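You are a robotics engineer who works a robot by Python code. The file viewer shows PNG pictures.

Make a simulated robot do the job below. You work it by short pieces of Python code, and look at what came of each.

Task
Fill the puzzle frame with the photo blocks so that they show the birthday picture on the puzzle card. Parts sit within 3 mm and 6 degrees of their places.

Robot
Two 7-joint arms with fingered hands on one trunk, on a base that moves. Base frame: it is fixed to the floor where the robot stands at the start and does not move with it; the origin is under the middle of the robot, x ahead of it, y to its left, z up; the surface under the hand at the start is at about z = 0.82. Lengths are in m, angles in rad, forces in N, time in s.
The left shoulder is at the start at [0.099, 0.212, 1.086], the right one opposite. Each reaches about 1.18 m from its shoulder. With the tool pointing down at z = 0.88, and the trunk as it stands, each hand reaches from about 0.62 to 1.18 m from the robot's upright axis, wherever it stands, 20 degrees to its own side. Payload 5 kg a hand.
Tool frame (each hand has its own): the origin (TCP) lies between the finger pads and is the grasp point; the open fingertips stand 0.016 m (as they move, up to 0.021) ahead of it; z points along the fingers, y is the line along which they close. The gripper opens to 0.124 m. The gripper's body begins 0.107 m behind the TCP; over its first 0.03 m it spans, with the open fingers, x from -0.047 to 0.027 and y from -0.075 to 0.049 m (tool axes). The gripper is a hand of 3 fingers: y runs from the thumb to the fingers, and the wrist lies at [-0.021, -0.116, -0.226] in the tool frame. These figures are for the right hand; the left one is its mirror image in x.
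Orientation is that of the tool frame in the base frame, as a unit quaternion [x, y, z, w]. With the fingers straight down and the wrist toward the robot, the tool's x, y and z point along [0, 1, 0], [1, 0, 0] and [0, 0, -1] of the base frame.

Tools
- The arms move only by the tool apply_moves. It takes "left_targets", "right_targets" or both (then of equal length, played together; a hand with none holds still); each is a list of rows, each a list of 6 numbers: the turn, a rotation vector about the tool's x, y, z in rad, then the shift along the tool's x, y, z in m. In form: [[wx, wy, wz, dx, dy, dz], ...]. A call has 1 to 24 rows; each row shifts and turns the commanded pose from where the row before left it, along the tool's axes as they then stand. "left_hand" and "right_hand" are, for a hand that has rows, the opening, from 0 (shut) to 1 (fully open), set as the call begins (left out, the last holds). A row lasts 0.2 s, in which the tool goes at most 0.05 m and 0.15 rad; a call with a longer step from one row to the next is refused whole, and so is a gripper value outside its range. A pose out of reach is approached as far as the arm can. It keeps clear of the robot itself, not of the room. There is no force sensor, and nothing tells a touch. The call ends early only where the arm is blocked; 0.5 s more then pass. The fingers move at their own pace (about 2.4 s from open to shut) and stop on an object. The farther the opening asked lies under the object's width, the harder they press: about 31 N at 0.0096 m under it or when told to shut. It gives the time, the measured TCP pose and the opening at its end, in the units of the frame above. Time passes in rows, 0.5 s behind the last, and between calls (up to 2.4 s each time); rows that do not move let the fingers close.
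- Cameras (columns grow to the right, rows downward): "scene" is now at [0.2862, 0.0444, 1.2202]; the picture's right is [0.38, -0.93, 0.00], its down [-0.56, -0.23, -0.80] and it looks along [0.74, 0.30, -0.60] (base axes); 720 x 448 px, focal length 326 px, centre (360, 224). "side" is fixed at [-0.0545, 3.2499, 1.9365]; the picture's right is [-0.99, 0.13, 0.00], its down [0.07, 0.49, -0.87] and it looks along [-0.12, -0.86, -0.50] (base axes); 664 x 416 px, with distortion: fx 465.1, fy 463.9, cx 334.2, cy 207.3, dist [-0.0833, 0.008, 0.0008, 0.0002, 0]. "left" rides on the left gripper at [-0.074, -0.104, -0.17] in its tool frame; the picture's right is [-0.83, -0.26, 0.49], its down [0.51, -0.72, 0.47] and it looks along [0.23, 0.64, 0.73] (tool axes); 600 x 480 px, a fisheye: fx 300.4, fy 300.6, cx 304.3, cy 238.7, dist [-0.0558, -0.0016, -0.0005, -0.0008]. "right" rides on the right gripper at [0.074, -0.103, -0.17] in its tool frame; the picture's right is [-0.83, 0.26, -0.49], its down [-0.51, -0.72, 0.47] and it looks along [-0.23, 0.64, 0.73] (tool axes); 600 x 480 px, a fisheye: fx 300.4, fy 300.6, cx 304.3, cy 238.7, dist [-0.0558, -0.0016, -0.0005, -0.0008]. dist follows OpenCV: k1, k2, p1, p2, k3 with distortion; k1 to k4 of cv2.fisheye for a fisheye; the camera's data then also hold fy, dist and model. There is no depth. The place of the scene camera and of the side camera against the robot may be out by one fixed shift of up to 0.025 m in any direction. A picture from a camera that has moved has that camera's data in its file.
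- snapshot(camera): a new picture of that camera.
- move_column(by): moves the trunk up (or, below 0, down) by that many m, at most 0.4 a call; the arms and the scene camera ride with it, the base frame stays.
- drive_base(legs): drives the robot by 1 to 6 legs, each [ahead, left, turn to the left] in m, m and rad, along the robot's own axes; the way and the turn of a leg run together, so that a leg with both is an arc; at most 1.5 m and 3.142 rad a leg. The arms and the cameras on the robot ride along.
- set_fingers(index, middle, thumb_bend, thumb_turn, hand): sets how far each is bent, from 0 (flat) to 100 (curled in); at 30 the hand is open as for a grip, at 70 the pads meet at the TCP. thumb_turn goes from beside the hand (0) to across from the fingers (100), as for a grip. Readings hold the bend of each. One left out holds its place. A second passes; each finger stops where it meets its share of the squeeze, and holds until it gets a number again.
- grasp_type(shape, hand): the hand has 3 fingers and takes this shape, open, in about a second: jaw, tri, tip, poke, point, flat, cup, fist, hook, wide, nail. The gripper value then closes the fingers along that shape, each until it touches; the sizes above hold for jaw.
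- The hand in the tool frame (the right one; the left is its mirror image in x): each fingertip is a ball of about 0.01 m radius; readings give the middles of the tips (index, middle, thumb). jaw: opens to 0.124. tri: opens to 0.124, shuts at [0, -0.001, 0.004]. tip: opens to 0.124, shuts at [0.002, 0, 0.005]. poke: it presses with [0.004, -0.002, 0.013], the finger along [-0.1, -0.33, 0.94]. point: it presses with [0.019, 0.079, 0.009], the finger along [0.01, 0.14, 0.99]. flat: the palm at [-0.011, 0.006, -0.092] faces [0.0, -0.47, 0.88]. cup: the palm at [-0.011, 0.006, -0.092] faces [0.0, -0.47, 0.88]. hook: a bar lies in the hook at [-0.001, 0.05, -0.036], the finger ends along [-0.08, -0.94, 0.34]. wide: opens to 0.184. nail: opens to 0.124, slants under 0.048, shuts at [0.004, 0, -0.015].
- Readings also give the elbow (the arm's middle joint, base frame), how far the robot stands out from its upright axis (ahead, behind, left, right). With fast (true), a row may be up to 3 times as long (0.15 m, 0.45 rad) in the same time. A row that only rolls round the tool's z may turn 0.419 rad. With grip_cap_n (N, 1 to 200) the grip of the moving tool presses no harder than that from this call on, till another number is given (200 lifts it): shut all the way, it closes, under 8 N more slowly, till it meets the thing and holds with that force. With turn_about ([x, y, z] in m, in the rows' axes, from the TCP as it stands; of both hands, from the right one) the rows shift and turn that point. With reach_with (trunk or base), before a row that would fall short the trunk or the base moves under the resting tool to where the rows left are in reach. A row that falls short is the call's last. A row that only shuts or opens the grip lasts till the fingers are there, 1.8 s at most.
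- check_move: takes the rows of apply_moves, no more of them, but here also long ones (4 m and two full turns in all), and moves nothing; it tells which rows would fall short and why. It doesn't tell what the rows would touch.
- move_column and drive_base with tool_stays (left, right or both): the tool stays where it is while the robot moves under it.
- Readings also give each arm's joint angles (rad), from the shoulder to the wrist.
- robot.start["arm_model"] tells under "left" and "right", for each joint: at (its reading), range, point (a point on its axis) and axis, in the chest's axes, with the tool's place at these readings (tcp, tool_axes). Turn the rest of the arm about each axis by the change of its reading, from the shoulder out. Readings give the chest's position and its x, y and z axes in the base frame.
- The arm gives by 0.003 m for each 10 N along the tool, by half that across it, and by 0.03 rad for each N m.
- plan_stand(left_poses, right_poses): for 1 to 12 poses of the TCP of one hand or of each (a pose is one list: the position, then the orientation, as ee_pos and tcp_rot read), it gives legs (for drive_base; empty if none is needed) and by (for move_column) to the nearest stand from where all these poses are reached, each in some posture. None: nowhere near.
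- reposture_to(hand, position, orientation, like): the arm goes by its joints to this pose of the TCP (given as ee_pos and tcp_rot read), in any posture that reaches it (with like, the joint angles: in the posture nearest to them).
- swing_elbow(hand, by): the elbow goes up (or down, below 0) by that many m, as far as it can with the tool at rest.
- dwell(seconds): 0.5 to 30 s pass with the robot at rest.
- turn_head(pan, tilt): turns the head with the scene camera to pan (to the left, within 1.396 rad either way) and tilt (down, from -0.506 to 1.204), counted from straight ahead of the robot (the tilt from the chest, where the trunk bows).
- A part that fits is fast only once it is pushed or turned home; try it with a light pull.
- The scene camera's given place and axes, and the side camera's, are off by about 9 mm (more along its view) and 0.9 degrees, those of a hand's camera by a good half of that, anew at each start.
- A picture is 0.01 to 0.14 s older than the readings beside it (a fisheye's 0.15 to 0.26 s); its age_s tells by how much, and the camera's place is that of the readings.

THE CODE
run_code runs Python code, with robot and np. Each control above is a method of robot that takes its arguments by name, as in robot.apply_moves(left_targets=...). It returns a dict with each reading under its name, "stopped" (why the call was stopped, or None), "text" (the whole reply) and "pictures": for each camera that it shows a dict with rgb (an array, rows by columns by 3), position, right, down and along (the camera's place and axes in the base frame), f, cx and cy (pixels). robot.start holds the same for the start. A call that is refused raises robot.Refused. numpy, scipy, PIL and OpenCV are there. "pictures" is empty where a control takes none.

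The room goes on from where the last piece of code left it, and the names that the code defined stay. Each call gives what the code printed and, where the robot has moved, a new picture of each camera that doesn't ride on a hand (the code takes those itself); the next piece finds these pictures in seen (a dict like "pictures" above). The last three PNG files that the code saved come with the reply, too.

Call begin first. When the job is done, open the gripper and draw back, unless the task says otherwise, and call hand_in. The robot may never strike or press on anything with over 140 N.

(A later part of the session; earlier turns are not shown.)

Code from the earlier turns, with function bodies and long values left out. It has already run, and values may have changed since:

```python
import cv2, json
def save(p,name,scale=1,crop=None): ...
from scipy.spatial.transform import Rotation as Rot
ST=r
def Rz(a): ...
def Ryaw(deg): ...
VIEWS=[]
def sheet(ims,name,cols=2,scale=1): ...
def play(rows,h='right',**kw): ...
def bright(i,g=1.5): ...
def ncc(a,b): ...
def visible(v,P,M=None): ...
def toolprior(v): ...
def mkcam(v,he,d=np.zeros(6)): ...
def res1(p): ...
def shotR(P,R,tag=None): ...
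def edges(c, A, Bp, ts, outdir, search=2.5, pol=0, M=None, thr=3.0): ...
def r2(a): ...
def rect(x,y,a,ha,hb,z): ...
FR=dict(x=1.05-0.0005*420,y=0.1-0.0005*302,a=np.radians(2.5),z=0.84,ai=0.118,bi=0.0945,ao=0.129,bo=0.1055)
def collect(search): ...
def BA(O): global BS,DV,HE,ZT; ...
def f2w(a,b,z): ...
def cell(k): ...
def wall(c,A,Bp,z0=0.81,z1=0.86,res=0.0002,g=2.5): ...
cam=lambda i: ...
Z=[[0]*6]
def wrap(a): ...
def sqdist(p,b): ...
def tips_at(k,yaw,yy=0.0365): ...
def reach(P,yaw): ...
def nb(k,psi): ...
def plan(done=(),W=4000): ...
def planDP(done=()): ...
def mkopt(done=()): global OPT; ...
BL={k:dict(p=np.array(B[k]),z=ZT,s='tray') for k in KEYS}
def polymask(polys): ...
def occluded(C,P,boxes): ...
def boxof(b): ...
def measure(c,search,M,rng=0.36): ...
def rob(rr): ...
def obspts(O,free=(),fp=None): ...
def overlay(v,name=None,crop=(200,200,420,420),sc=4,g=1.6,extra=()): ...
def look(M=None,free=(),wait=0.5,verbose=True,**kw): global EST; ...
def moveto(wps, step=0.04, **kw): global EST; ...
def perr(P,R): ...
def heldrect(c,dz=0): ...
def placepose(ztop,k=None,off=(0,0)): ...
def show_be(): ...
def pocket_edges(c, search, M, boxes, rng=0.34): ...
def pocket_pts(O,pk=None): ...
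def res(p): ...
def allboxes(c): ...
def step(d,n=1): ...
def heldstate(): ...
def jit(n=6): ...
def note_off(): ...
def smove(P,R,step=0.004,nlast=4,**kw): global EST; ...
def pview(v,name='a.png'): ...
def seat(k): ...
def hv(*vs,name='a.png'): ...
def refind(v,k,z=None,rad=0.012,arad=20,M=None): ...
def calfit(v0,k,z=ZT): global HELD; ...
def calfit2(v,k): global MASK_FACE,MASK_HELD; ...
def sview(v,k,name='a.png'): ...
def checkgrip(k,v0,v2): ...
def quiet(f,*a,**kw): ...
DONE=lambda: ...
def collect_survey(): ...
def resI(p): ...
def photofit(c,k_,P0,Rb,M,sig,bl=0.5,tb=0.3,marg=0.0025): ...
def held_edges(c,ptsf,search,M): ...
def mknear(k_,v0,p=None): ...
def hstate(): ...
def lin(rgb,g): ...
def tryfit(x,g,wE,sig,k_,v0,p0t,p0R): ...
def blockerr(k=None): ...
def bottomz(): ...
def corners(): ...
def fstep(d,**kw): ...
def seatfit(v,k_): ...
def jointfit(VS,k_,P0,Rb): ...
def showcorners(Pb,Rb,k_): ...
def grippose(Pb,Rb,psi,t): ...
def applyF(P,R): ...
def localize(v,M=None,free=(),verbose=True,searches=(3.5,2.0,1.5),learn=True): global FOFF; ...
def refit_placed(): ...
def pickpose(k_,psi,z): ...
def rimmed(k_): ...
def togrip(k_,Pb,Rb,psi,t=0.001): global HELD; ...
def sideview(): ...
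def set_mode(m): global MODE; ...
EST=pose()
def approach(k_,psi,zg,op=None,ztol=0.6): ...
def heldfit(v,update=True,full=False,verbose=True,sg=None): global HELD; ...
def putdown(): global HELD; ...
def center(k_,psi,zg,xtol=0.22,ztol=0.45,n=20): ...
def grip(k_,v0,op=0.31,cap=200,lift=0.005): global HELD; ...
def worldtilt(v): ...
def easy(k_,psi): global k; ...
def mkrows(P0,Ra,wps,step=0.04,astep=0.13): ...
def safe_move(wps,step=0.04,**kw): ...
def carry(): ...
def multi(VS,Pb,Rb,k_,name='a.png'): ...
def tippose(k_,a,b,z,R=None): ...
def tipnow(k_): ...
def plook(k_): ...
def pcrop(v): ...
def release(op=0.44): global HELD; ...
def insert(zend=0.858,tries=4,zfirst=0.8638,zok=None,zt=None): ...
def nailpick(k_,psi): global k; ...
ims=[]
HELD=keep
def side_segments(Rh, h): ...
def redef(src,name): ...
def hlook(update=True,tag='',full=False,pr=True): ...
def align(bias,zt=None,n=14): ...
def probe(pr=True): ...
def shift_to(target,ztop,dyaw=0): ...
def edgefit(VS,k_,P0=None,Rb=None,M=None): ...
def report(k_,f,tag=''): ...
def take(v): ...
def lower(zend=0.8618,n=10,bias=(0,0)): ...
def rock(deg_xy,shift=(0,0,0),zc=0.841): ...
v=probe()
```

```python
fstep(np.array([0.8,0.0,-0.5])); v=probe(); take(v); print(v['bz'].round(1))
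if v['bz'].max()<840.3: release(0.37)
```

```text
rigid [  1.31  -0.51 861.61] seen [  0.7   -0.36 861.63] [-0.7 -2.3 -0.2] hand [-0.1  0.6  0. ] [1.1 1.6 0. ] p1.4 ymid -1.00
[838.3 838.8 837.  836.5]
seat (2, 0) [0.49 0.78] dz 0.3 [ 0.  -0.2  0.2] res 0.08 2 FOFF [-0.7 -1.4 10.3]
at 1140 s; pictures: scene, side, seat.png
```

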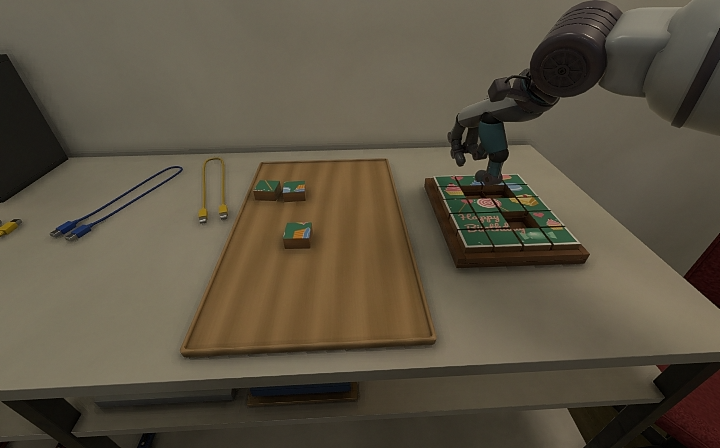

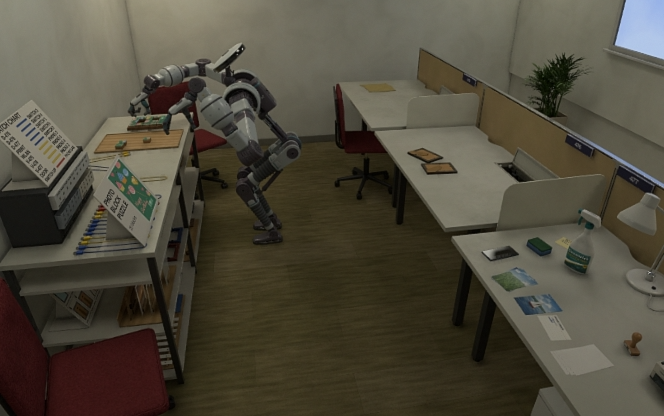

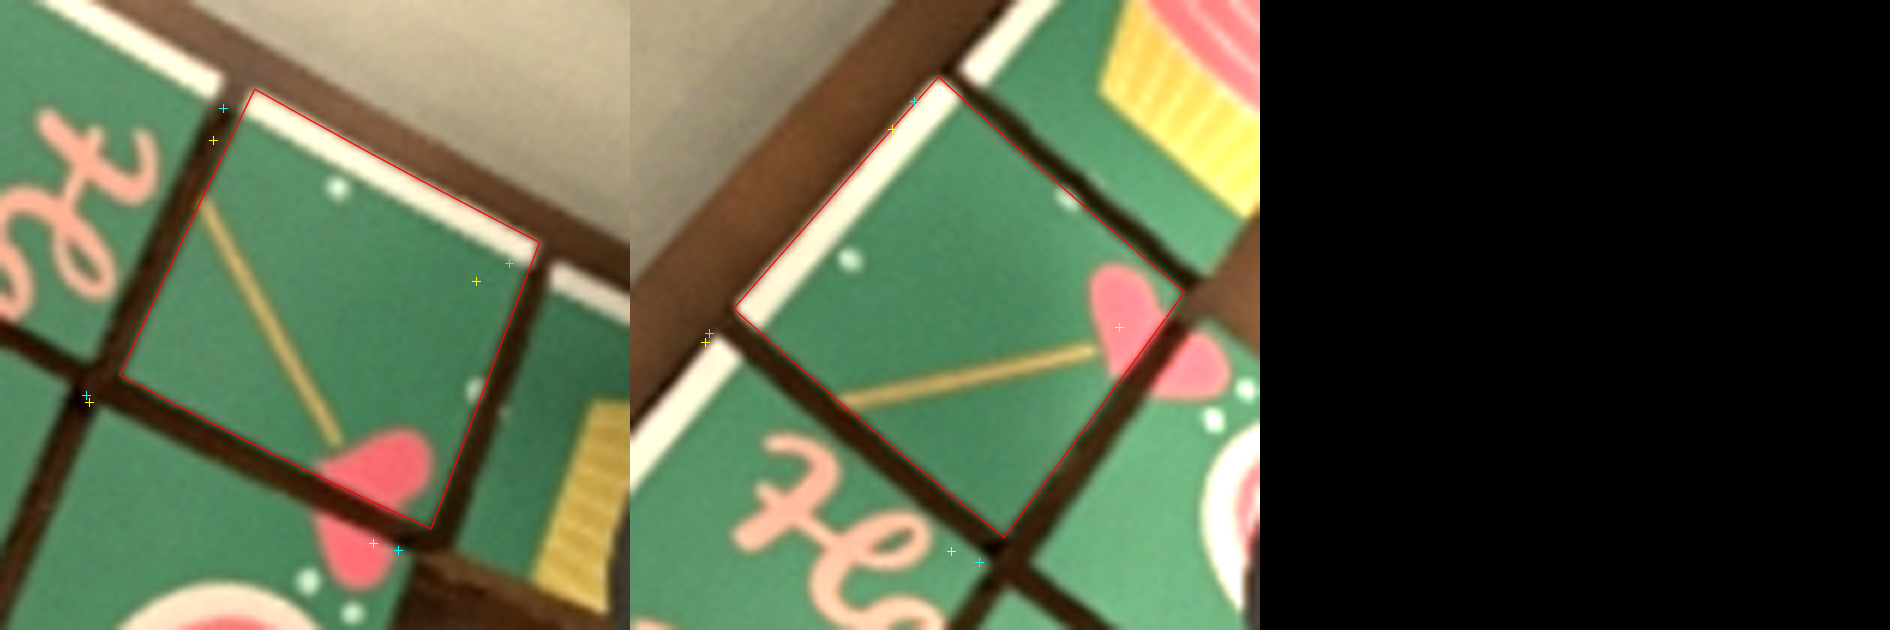

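```python
def lower(zend=0.8618,n=10,bias=(0.1,0)):
    bias=np.array(bias,float); v=probe(False); take(v); prev=None
    for i in range(n):
        e,a=blockerr(); bz=bottomz(); top=e[:2]+24*np.radians([a[1],-a[0]])
        if e[2]<zend*1000+0.5 and bz.max()<840.4: return v
        if np.abs(a[:2]).max()>6.5: pview(v); raise RuntimeError('tilted')
        entered=bz.max()<840.8; err=bias-e[:2]; dz=max(zend*1000-e[2],-2.2)
        if entered: d=0.6*(bias-top)
        elif np.abs(err).max()>0.8: d=err*0.9; dz=0.2
        elif bz.min()<841.4: d=0.5*err+0.2*(bias-top)
        else: d=0.7*err
        P,R=EST; Q=Rz(np.radians(0 if entered or abs(a[2])<0.5 else -0.6*a[2])); c=P+R@HELD['t']
        moveto([(c+Q@(P-c)+np.r_[r2(FR['a'])@d,dz]/1000,Q@R)],step=0.004); v=probe(); take(v); print('      bz',v['bz'].round(1))
        if v['ph']>2.9: pview(v); raise RuntimeError('fit poor')
    pview(v); raise RuntimeError('not in')
v0,v2=nailpick((1,1),90); hlook(); v,e,a=carry(); pview(v)
```

```text
===== (1, 1) 90
at grip (1, 1) (array([ 0.12, -0.92, -0.07]), array([0.15, 0.14, 0.07])) lsd [0.4  0.21 0.53]
centred 10 [-0.01  0.5   0.03] [0.18 0.13 0.07]
  width 0.035 t [ 2.7  -1.6  -8.62] p 1.3 [[0.0043, 0.0267, -0.0145], [-0.0134, -0.0035, -0.071], [0.0036, -0.0298, -0.0159]]
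  held n 25 med 0.16 photo 1.3 shift [-0.05  0.2   0.66] [-0.14 -2.94 -0.  ] sd [0.39 0.5  0.85 0.48 0.67 0.22]
 [-98.65 343.47 858.15] [ -1.9  -1.4 -92.3] | t [ 2.98 -1.8  -8.66] lean [2.3 2.2] e0.20 p1.3 w 0.0351 ymid -1.55
 [-47.74 196.84 904.35] [ -1.9  -3.6 -37. ] | t [ 3.18 -2.01 -8.64] lean [4.  2.7] e0.28 p1.5 w 0.0351 ymid -1.55
hover [ -1.07  -1.99 886.33] [-0.1 -0.6  0.5] | t [ 3.16 -2.08 -8.64] lean [4.5 2.7] e0.18 p1.5 w 0.0346 ymid -1.55
at 1167 s; pictures: scene, side, a.png
```

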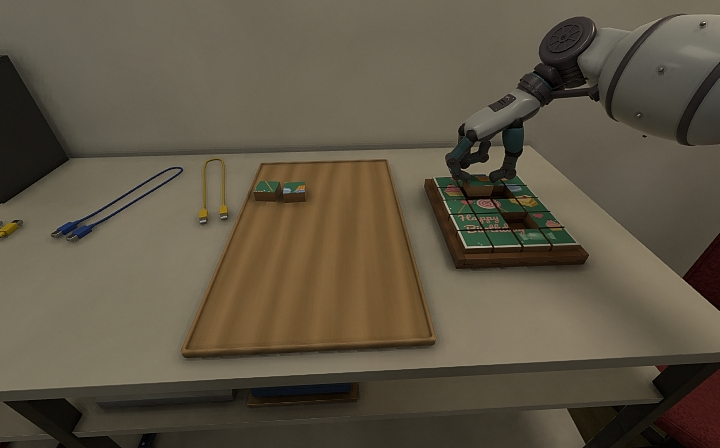

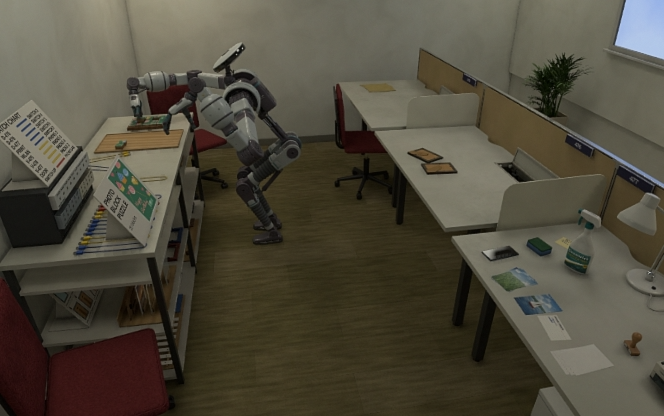

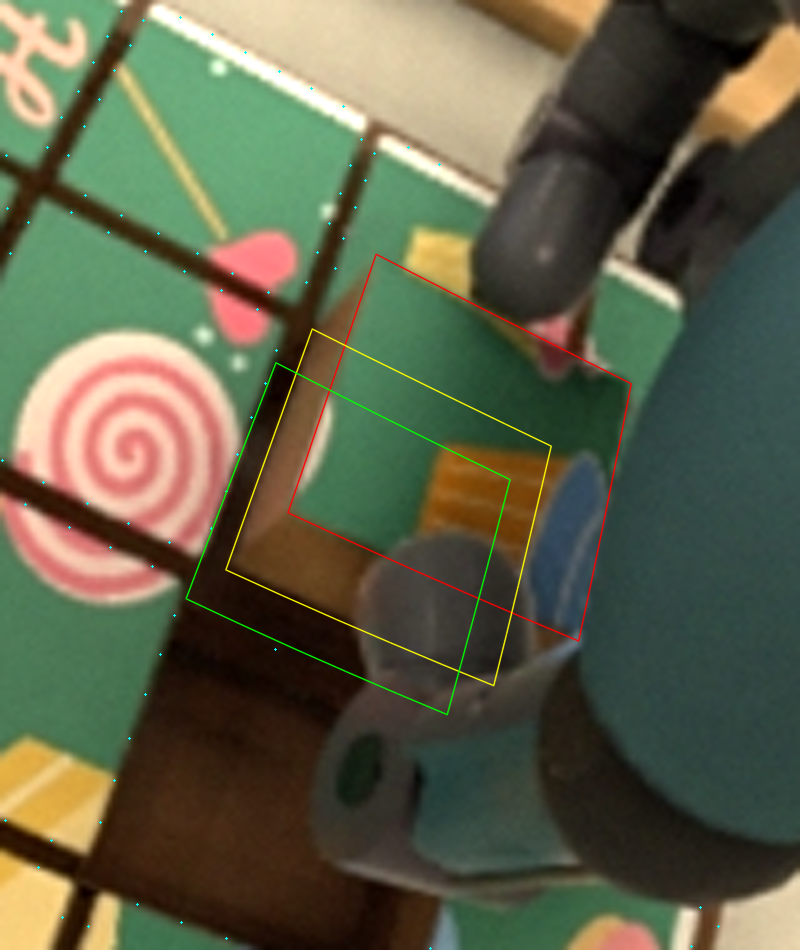

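```python
HELD['t']=HELD['t']+np.array([-0.44,0.63,1])*0.0005; HELD['z0']=HELD['t'][2]
v=align([0.1,0]); v=lower(); pview(v)
```

```text
aligned 6 [  0.13   0.39 866.79] [ 0.1 -0.8  0.1] lsd [0.03 0.04 0.07] t [ 2.83 -2.23 -8.12] lean [7.8 0.7]
  rigid [  0.23   0.1  865.38] seen [ -0.03  -0.07 865.39] [ 0.3 -0.5  0. ] hand [ 0.1 -0.3  0. ] [-0.2  0.5 -0. ] p1.6 ymid -2.45
      bz [841.7 841.4 841.1 841.3]
  rigid [ -0.06  -0.29 861.85] seen [  0.42  -0.32 861.85] [ 0.3 -1.9 -0. ] hand [ 0.1 -0.   0. ] [ 0.  -1.4  0.1] p1.6 ymid -2.45
      bz [838.7 838.5 837.  837.3]
at 1180 s; pictures: scene, side, a.png
```

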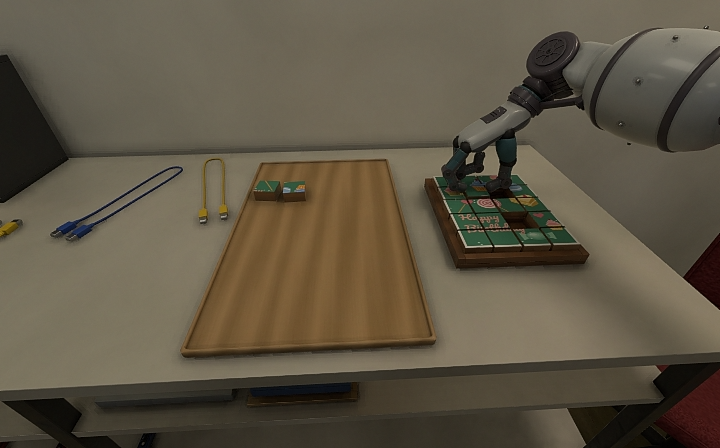

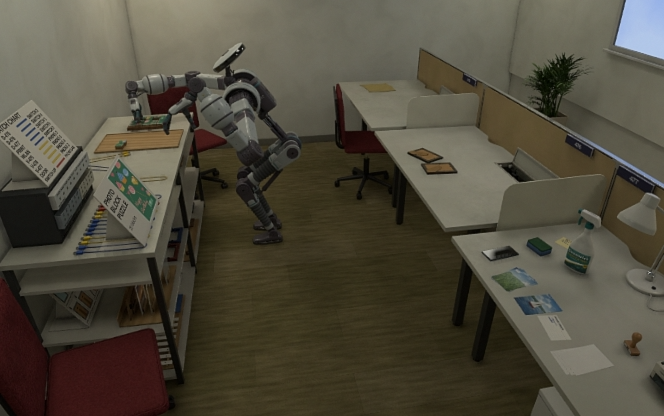

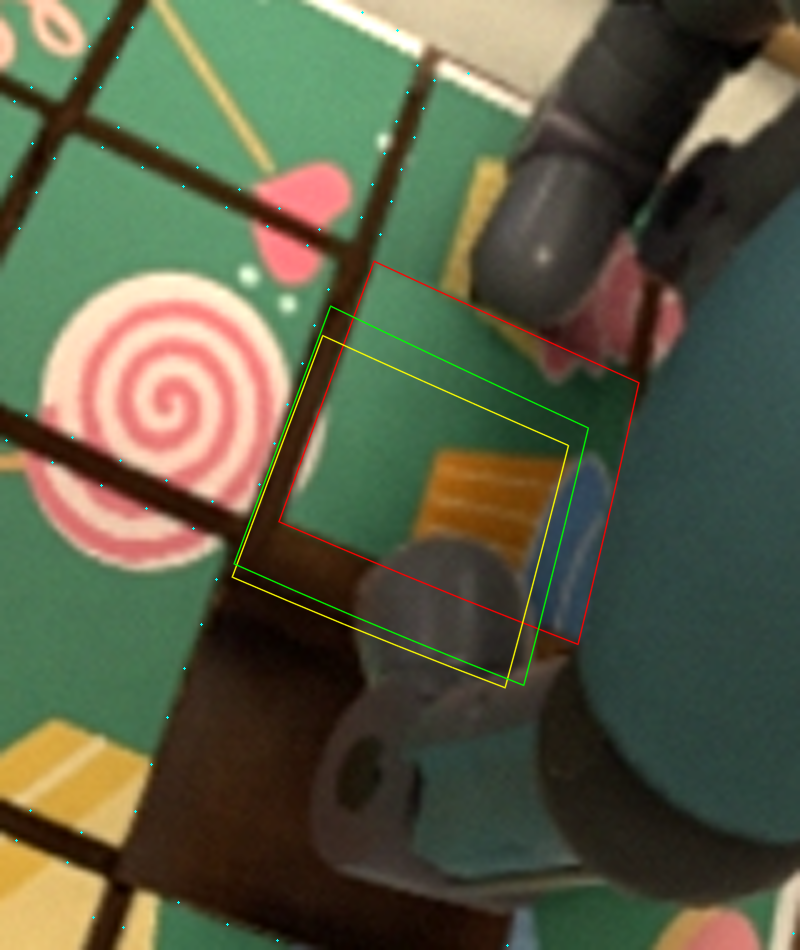

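```python
release(0.37)
for k_ in [(3,2),(1,2)]: print(k_,BL[k_]['p'],np.degrees(BL[k_]['p'][2]))
```

```text
seat (1, 1) [0.77 0.85] dz -0.3 [ 0.1 -0.4 -0.1] res 0.09 2 FOFF [-0.6 -1.5 10.1]
(3, 2) [ 0.92569098  0.40048232 -0.06626839] -3.7968991774601037
(1, 2) [ 0.92137412  0.34283039 -3.02175827] -173.13399553861225
at 1188 s; pictures: scene, side, seat.png
```

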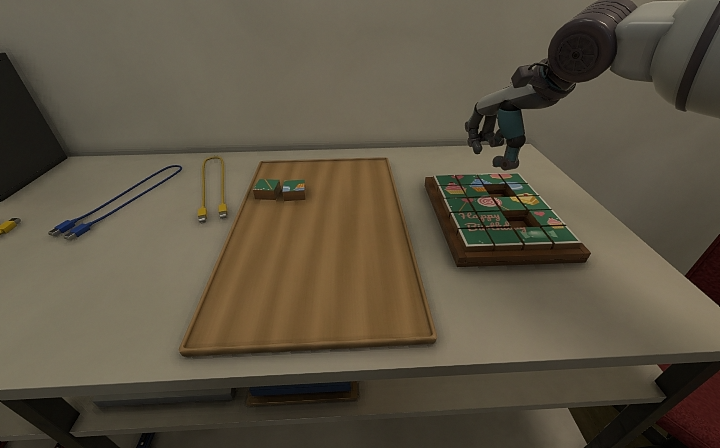

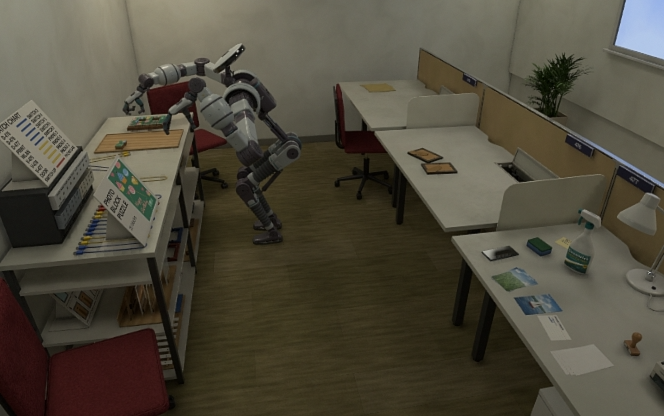

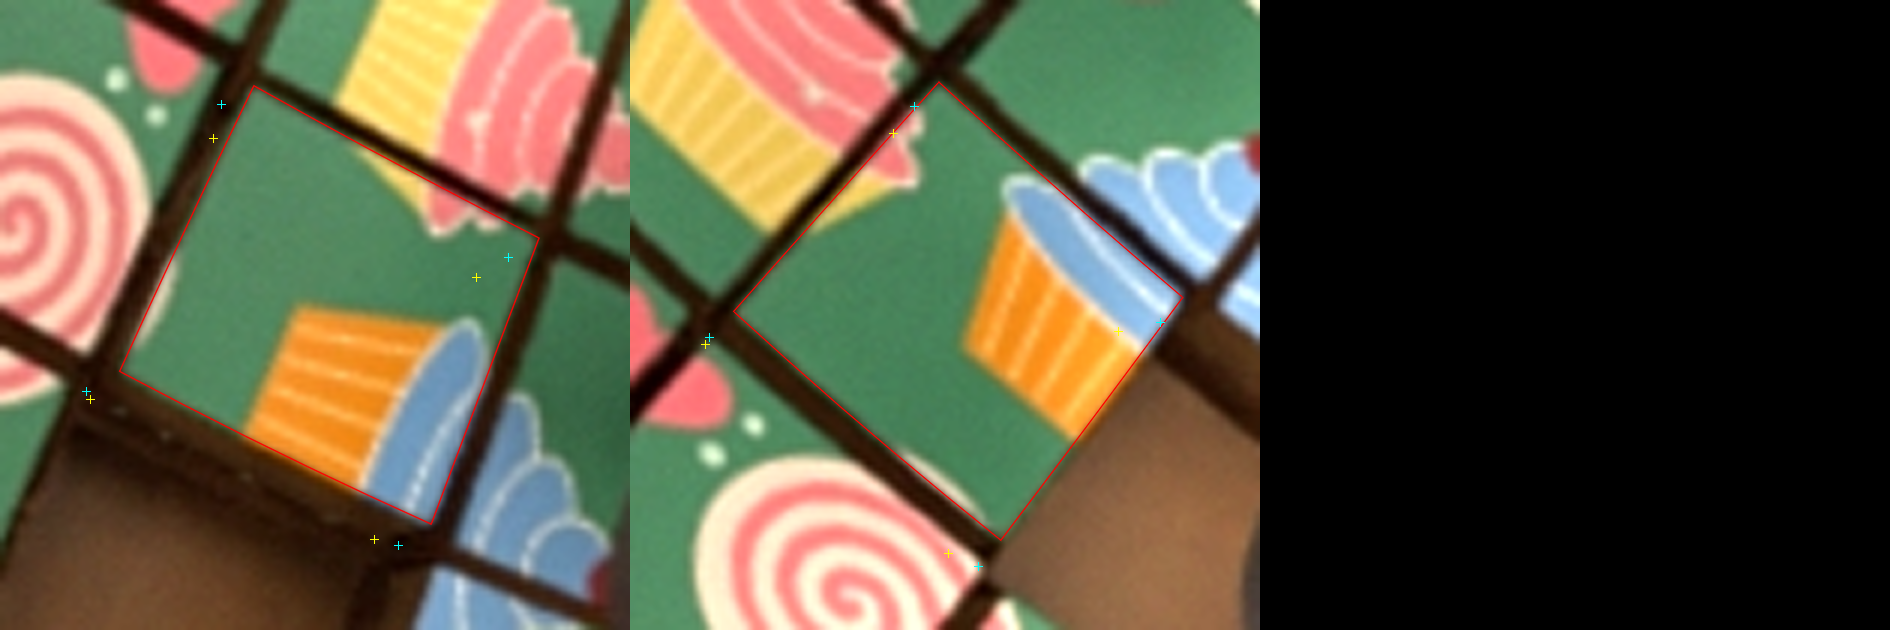

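```python
v0,v2=nailpick((3,2),0); v,e,a=hlook(); pview(v,'b.png')
```

```text
===== (3, 2) 0
at grip (3, 2) (array([-0.79,  0.14,  0.59]), array([ 0.12, -0.19,  0.05])) lsd [0.39 0.23 0.53]
centred 4 [-0.03 -1.24 -0.09] [-0.3   0.31 -0.03]
  width 0.0356 t [ 2.   -0.22 -7.46] p 1.2 [[0.0038, 0.0281, -0.0139], [-0.0138, -0.003, -0.0702], [0.0033, -0.0296, -0.0162]]
  held n 23 med 0.11 photo 1.2 shift [-0.11  0.29  0.78] [-0.41 -2.32  0.05] sd [0.51 0.75 1.17 0.53 0.69 0.31]
 [153.57 469.39 857.12] [-1.9 -0.1 -6.5] | t [ 2.22 -0.44 -7.47] lean [1.6 1.6] e0.16 p1.2 w 0.0355 ymid -0.75
at 1205 s; pictures: scene, side, b.png
```

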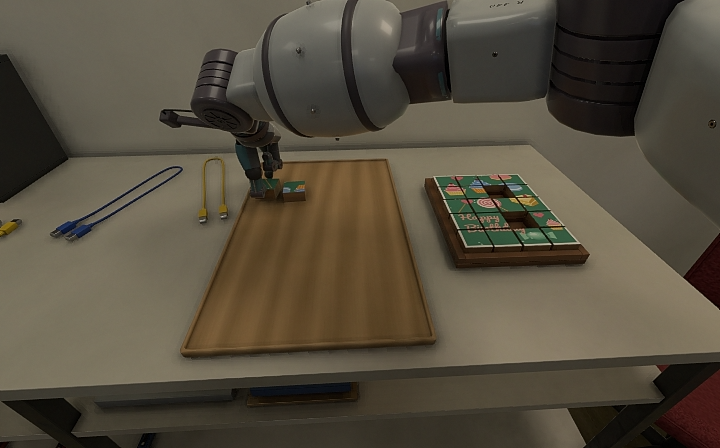

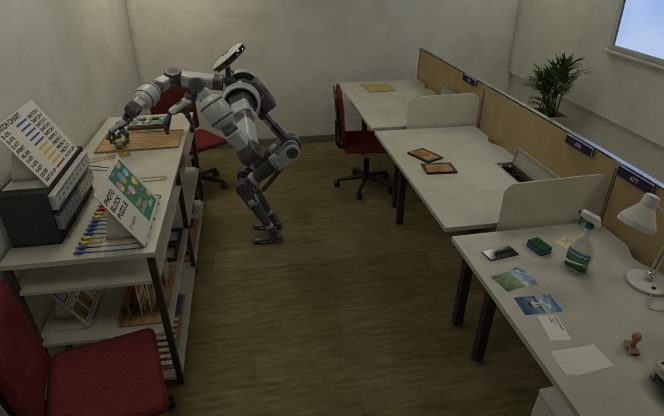

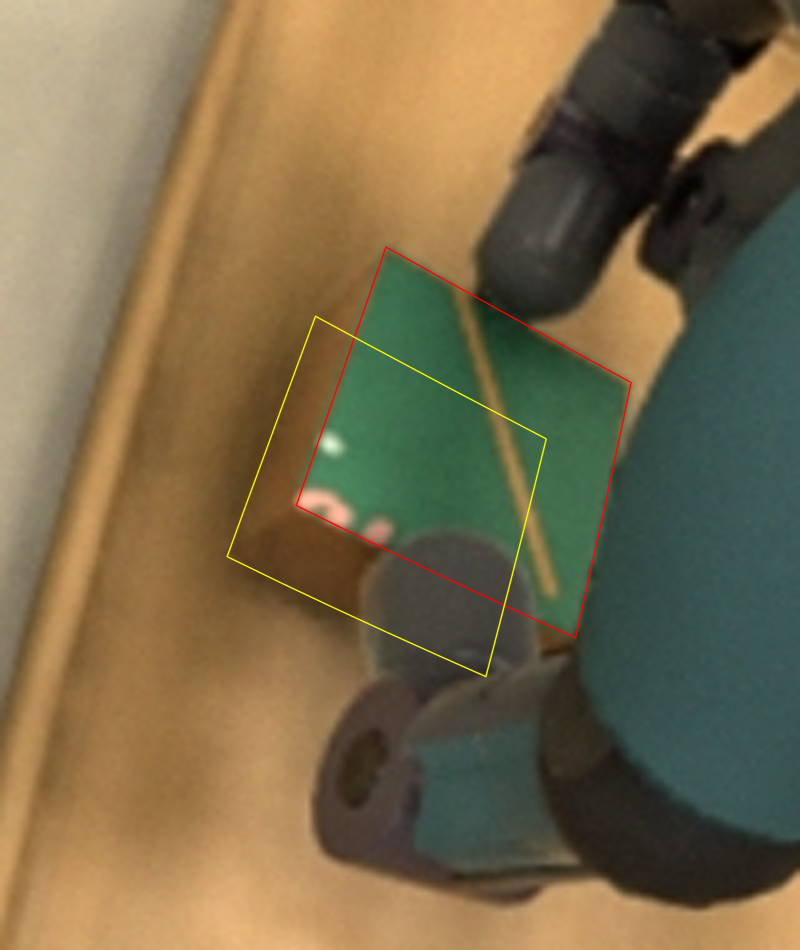

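```python
v,e,a=carry(); pview(v,'b.png'); v=align([0.1,0.1]); v=lower(bias=(0.1,0.1)); pview(v)
```

```text
[ 76.92 245.51 901.73] [-3.   0.  -3.2] | t [ 2.22 -0.58 -7.47] lean [2.9 1.8] e0.10 p1.2 w 0.0355 ymid -0.75
hover [  0.06  -5.41 884.31] [-1.2  0.5  0.4] | t [ 2.08 -0.82 -7.48] lean [4.  2.5] e0.16 p1.1 w 0.0355 ymid -0.75
 aligned 2 [ -0.11  -0.07 867.68] [ 0.   0.4 -0.2] lsd [0.07 0.03 0.1 ] t [ 1.81 -0.5  -7.48] lean [5.9 5.5]
  rigid [ -0.17   0.44 867.6 ] seen [ -2.03  -0.76 867.46] [-2.6  4.6 -3. ] hand [-0.6 -0.7  0. ] [ 2.6 -1.7  2.3] p1.2 ymid -0.75
      bz [840.8 842.9 846.3 844.3]
  rigid [ -1.07   0.07 867.44] seen [ -1.39   0.32 867.43] [-2.4  4.8 -1.9] hand [ 0.2 -0.3  0. ] [-0.   0.2  0.5] p1.2 ymid -0.75
      bz [840.8 842.7 846.3 844.4]
  rigid [ -0.6    0.86 867.81] seen [ -0.91   1.13 867.81] [-2.2  4.7 -1.5] hand [ 0.1 -0.3 -0. ] [-0.2  0.2  1. ] p1.2 ymid -0.90
      bz [841.3 843.  846.5 844.8]
  rigid [  0.16   0.77 868.95] seen [  1.75   2.52 869.26] [-1.3  5.5 -1.9] hand [1.1 2.3 0. ] [1.  0.8 1.6] p1.3 ymid -1.60
      bz [842.8 843.8 848.  846.9]
  rigid [  0.63  -0.06 869.64] seen [  0.54  -1.83 869.91] [-6.7 12.1 -4.8] hand [-0.1  2.8 -0. ] [ 6.9 -4.9  4. ] p1.4 ymid -0.35
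      bz [839.5 844.9 853.7 848.3]
Traceback (most recent call last):
  File "code109", line 1, in <module>
    v,e,a=carry(); pview(v,'b.png'); v=align([0.1,0.1]); v=lower(bias=(0.1,0.1)); pview(v)
                                                           ~~~~~^^^^^^^^^^^^^^^^
  File "code105", line 6, in lower
    if np.abs(a[:2]).max()>6.5: pview(v); raise RuntimeError('tilted')
                                          ^^^^^^^^^^^^^^^^^^^^^^^^^^^^
RuntimeError: tilted
at 1224 s; pictures: scene, side, b.png, a.png
```

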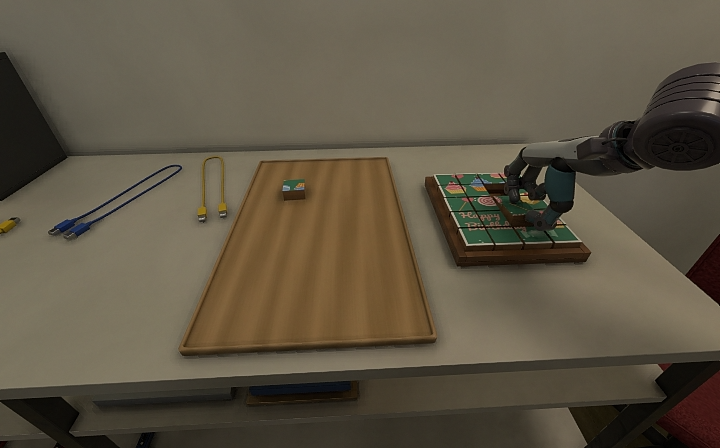

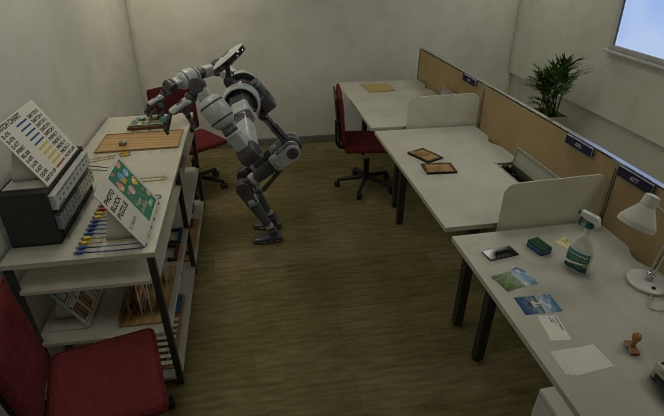

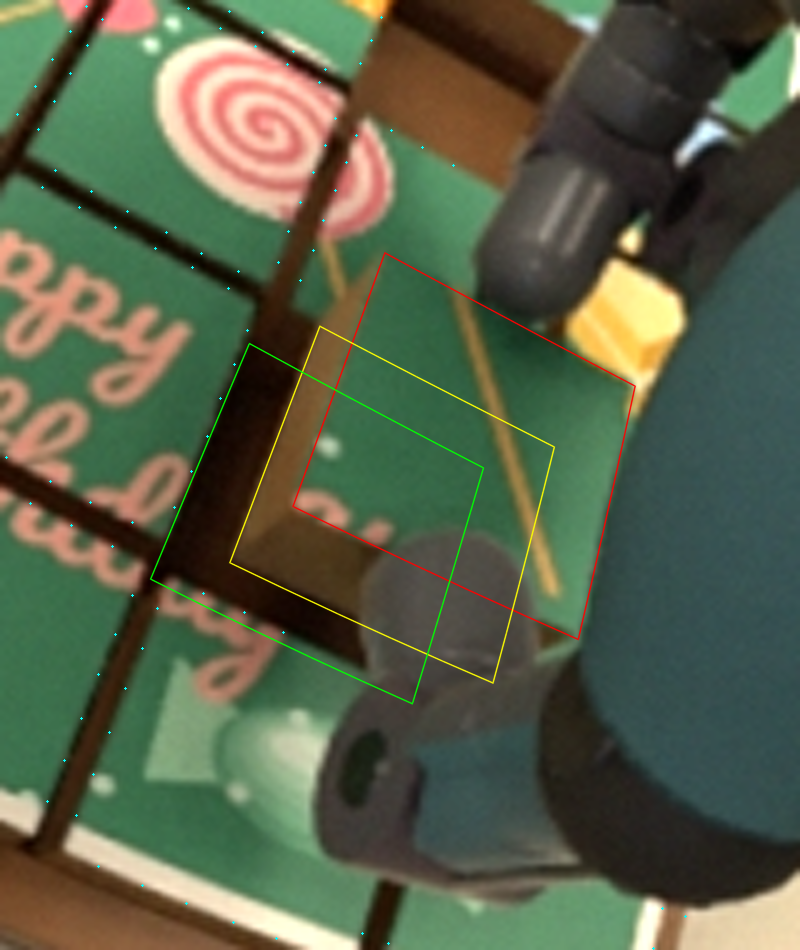

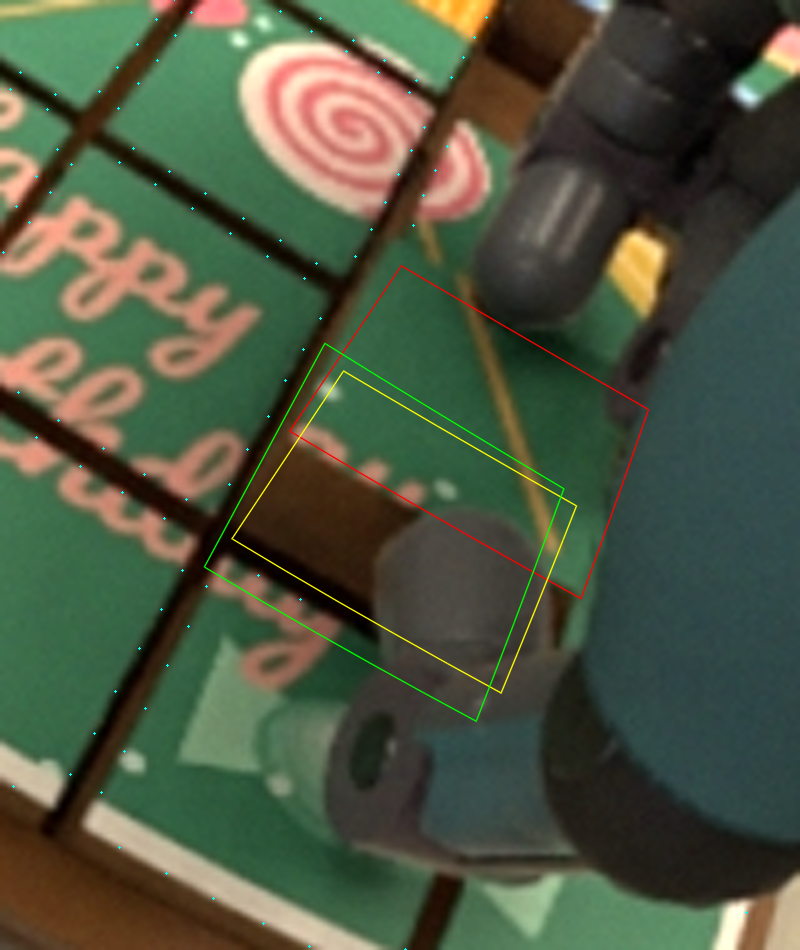

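```python
v=look(verbose=False); print(ST['right_fingertips'],ST['right_grip_width'],EST)
for x in VIEWS[-9:]: print(x.get('ph'), x['st']['right_fingertips'] if 'st' in x else list(x.keys()))
for i in range(3):
    p,m=heldfit(v,True,True,True,sg=[.003,.003,.004,.15,.15,.1]); HELD['R0']=HELD['R'].copy(); HELD['z0']=HELD['t'][2]; print(blockerr(),bottomz().round(1),HELD['t'])
pview(v)
ims=[overlay(dict(x,O=[]),None,(220,210,380,400),3,2.0) for x in VIEWS[-8:]]; sheet(ims,'b.png',4)
```

```text
[[0.004, 0.0257, -0.0145], [-0.0133, -0.0053, -0.0575], [0.0036, -0.0264, -0.0169]] 0.0327 (array([ 0.79761329, -0.07769828,  0.86202181]), array([[-0.18379443,  0.98004629,  0.07568935],
       [ 0.97763699,  0.17424938,  0.11774155],
       [ 0.10220334,  0.09563695, -0.99015557]]))
Traceback (most recent call last):
  File "code110", line 2, in <module>
    for x in VIEWS[-9:]: print(x.get('ph'), x['st']['right_fingertips'] if 'st' in x else list(x.keys()))
                                            ~~~~~~~^^^^^^^^^^^^^^^^^^^^
KeyError: 'right_fingertips'
at 1224 s; pictures: scene, side
```

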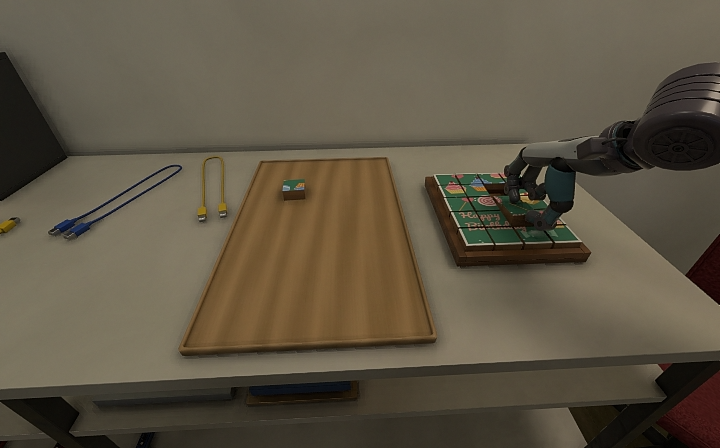

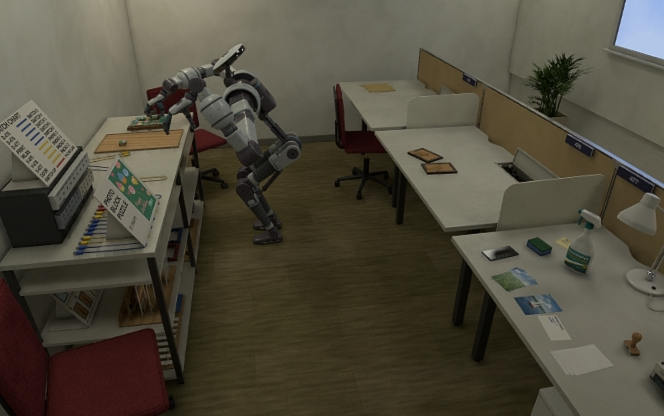

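```python
for i in range(3):
    p,m=heldfit(v,True,True,True,sg=[.003,.003,.004,.15,.15,.1]); HELD['R0']=HELD['R'].copy(); HELD['z0']=HELD['t'][2]; print(blockerr(),bottomz().round(1),HELD['t'])
pview(v)
ims=[overlay(dict(x,O=[]),None,(220,210,380,400),3,2.0) for x in VIEWS[-10:]]; sheet(ims,'b.png',5)
```

```text
held n 9 med 1.16 photo 1.4 shift [-1.18  0.45  2.04] [ 1.23 -1.79  1.27] sd [0.47 0.69 1.05 0.38 0.67 0.32]
(array([  0.8366015 ,  -3.22372154, 867.82181779]), array([-8.39555433, 13.20642573, -6.25029155])) [836.5 843.3 852.9 846.1] [ 0.00103512  0.00324087 -0.0054378 ]
  held n 9 med 1.20 photo 1.4 shift [-0.34  0.4   0.69] [ 0.13 -0.42  0.1 ] sd [0.48 0.7  1.07 0.38 0.68 0.32]
(array([  1.2935359 ,  -3.58455699, 867.14505084]), array([-8.80349457, 13.27923568, -6.41612056])) [835.7 842.9 852.4 845.3] [ 0.00069675  0.00364225 -0.00475046]
  held n 10 med 1.22 photo 1.4 shift [-0.18  0.18  0.34] [ 0.11 -0.25  0.1 ] sd [0.49 0.71 1.09 0.38 0.68 0.33]
(array([  1.48459567,  -3.78781522, 866.80865073]), array([-9.04753964, 13.36564727, -6.5450836 ])) [835.3 842.6 852.3 844.9] [ 0.00051963  0.00382705 -0.00441115]
at 1224 s; pictures: a.png
```

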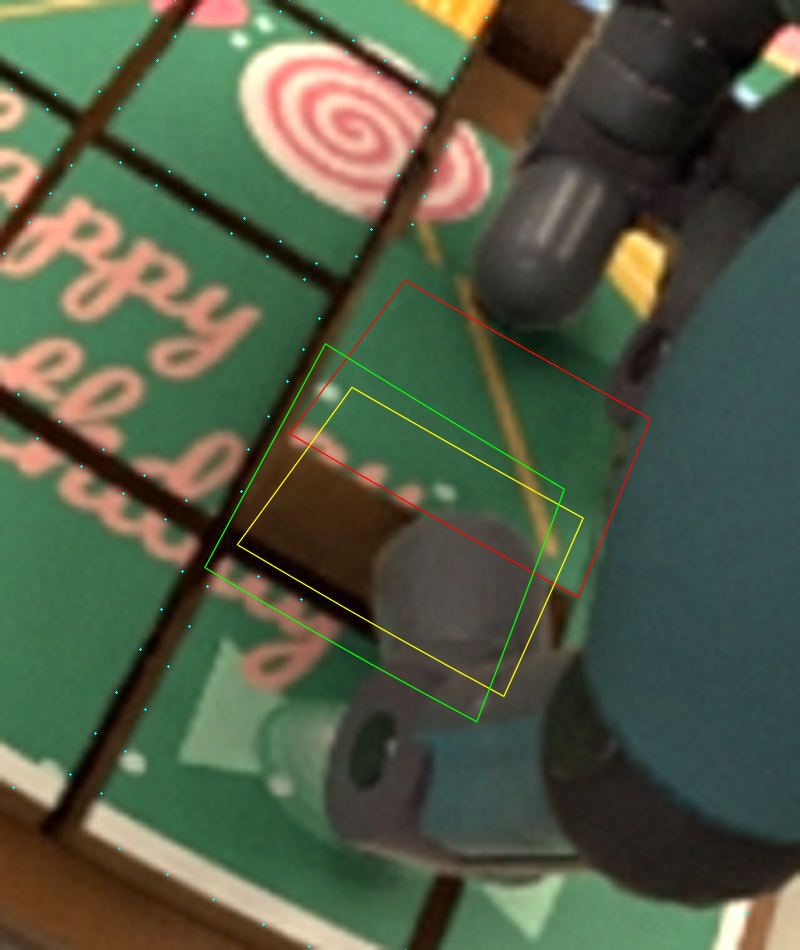

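```python
print(len(VIEWS))
ims=[cv2.resize(bright(x['rgb'][210:400,220:380],2.0) if False else np.clip(x['rgb'][210:400,220:380]*2.0,0,255).astype(np.uint8),None,fx=3,fy=3,interpolation=cv2.INTER_CUBIC) for x in VIEWS[-9:-1]]
from PIL import Image
Image.fromarray(np.vstack([np.hstack(ims[:4]),np.hstack(ims[4:])])).save('series.png')
c=seen['scene'] if 'scene' in seen else None
r=robot.snapshot(camera='scene'); im=r['pictures']['scene']['rgb']
Image.fromarray(cv2.resize(np.clip(im[150:270,450:610]*2.0,0,255).astype(np.uint8),None,fx=7,fy=7,interpolation=cv2.INTER_CUBIC)).save('sc.png')
```

```text
660
at 1224 s; pictures: series.png, sc.png
```

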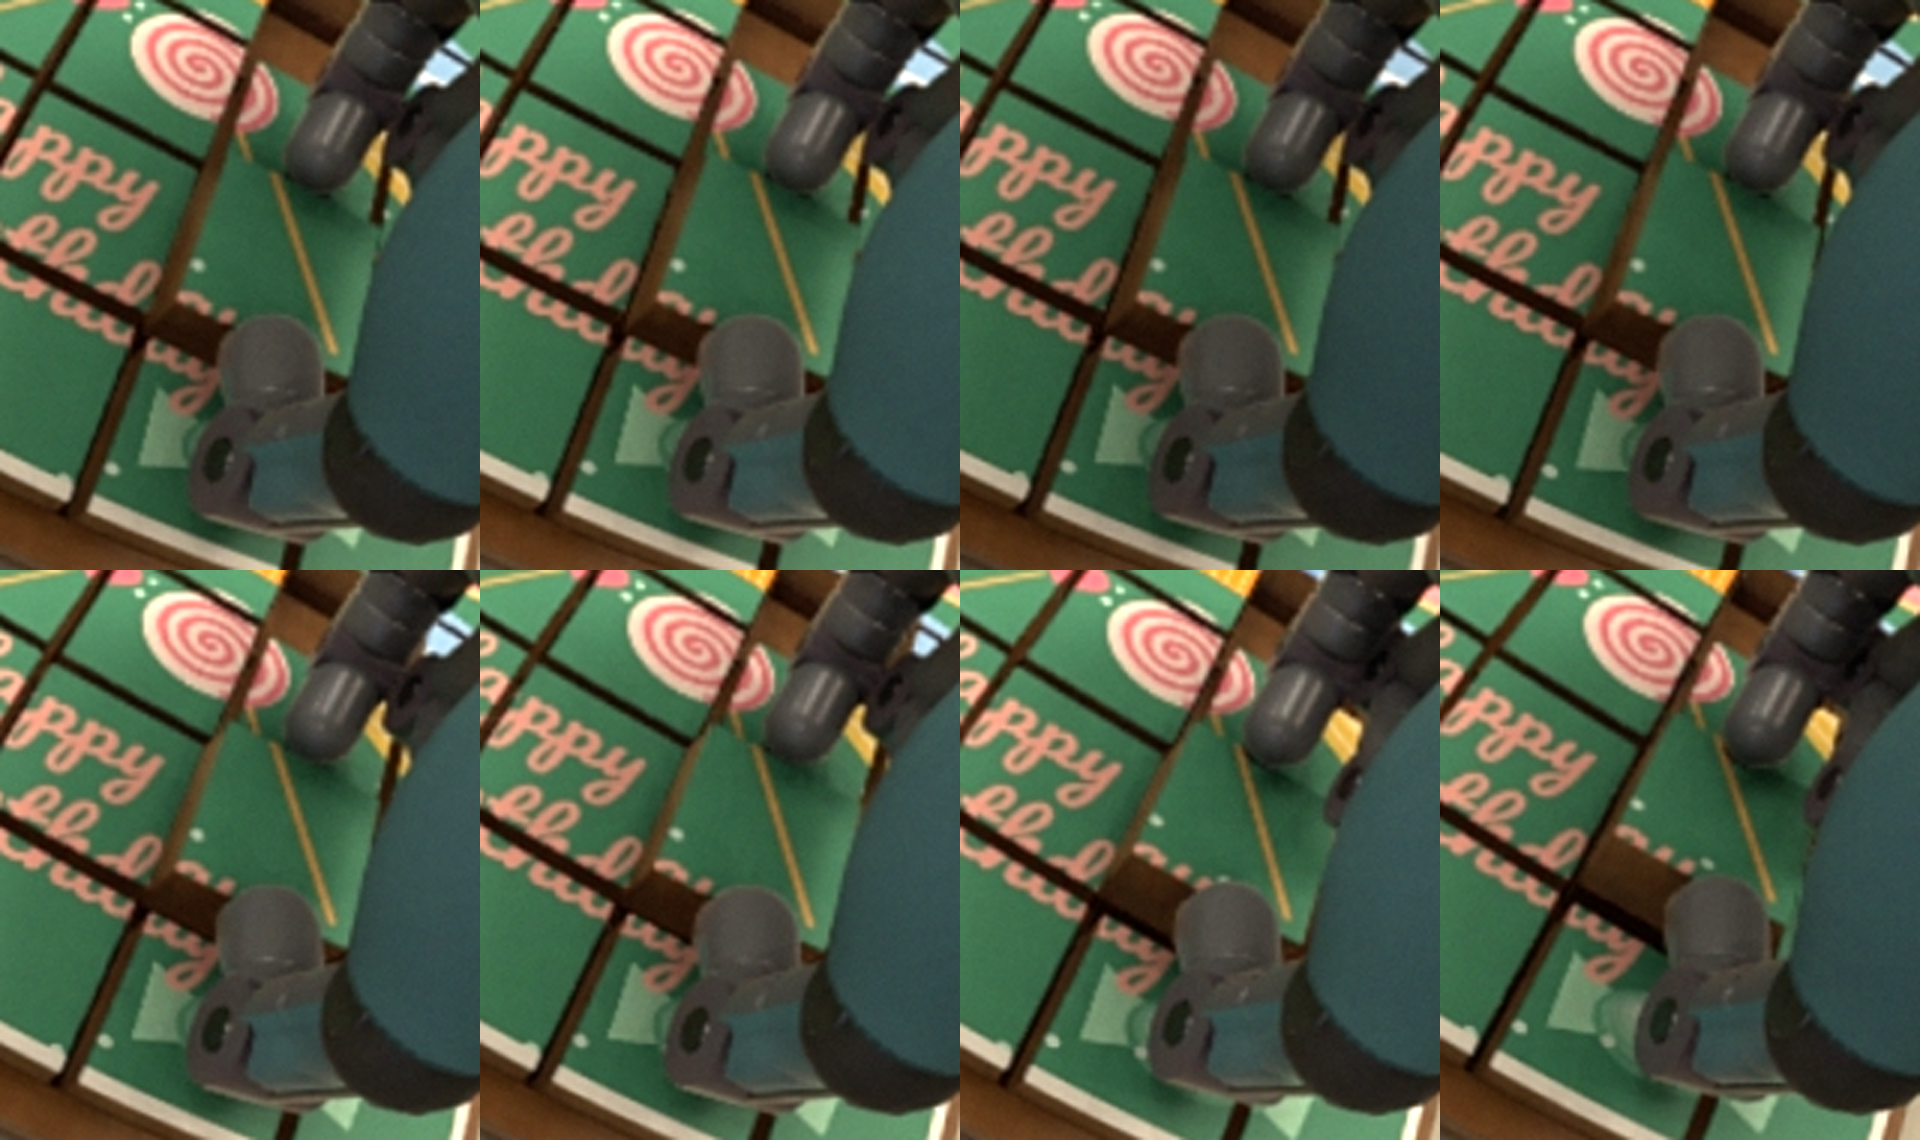

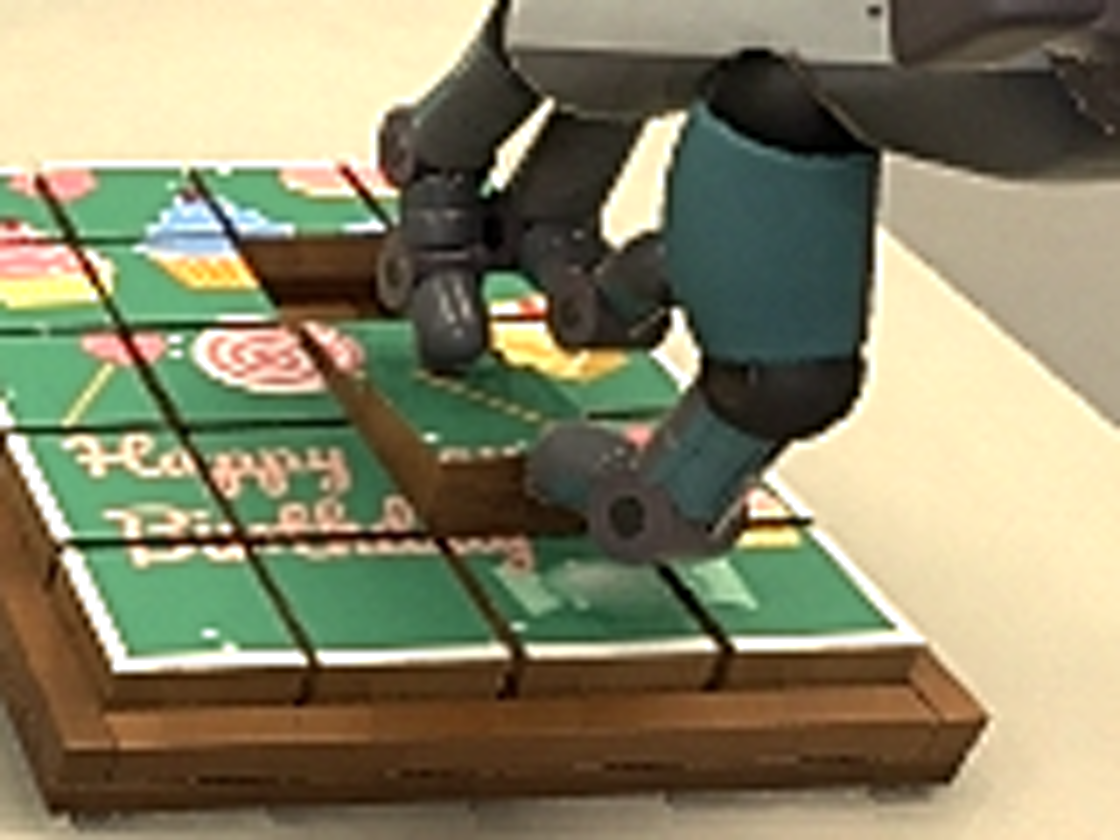

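```python
k_=(3,2); r=play(Z,right_hand=0.385); r=play(Z); ck_=cell(k_)
BL[k_].update(s='stuck'); HELD=None
v=look(verbose=False); save(cv2.resize(np.clip(v['rgb'][210:400,220:380]*2.0,0,255).astype(np.uint8),None,fx=4,fy=4,interpolation=cv2.INTER_CUBIC),'open.png')
P,R=EST; moveto([(P+[0,0,0.014],R,0.005),(np.r_[P[:2],0.9],R,0.012)])
def views(k_,yaws,z=0.9):
    VS_=[]; ck_=cell(k_)
    for yy in yaws:
        Ry=Ryaw(yy); safe_move([(np.r_[ck_-Ry[:2,0]*0.035+Ry[:2,1]*0.03,z],Ry)]); VS_.append(look(verbose=False))
    return VS_
VS=views(k_,(0,75)); f=edgefit(VS,k_); report(k_,f); multi(VS,f[0],f[1],k_,'seat.png')
```

```text
loc n 430 1 med 0.15 D [ 0.2 -0.5  0.1 -0.1  0.7 -1.4] {(2, 2): 0.62}
  loc n 335 0 med 0.13 D [-1.   0.1  0.3  0.1 -0.6  0.8] {(2, 2): 0.73, (3, 1): 0.64}
 (3, 2) [-1.98 -0.26] dz 5.3 [  0.2 -15.5   0.9] res 0.12 2
at 1232 s; pictures: scene, side, open.png, seat.png
```

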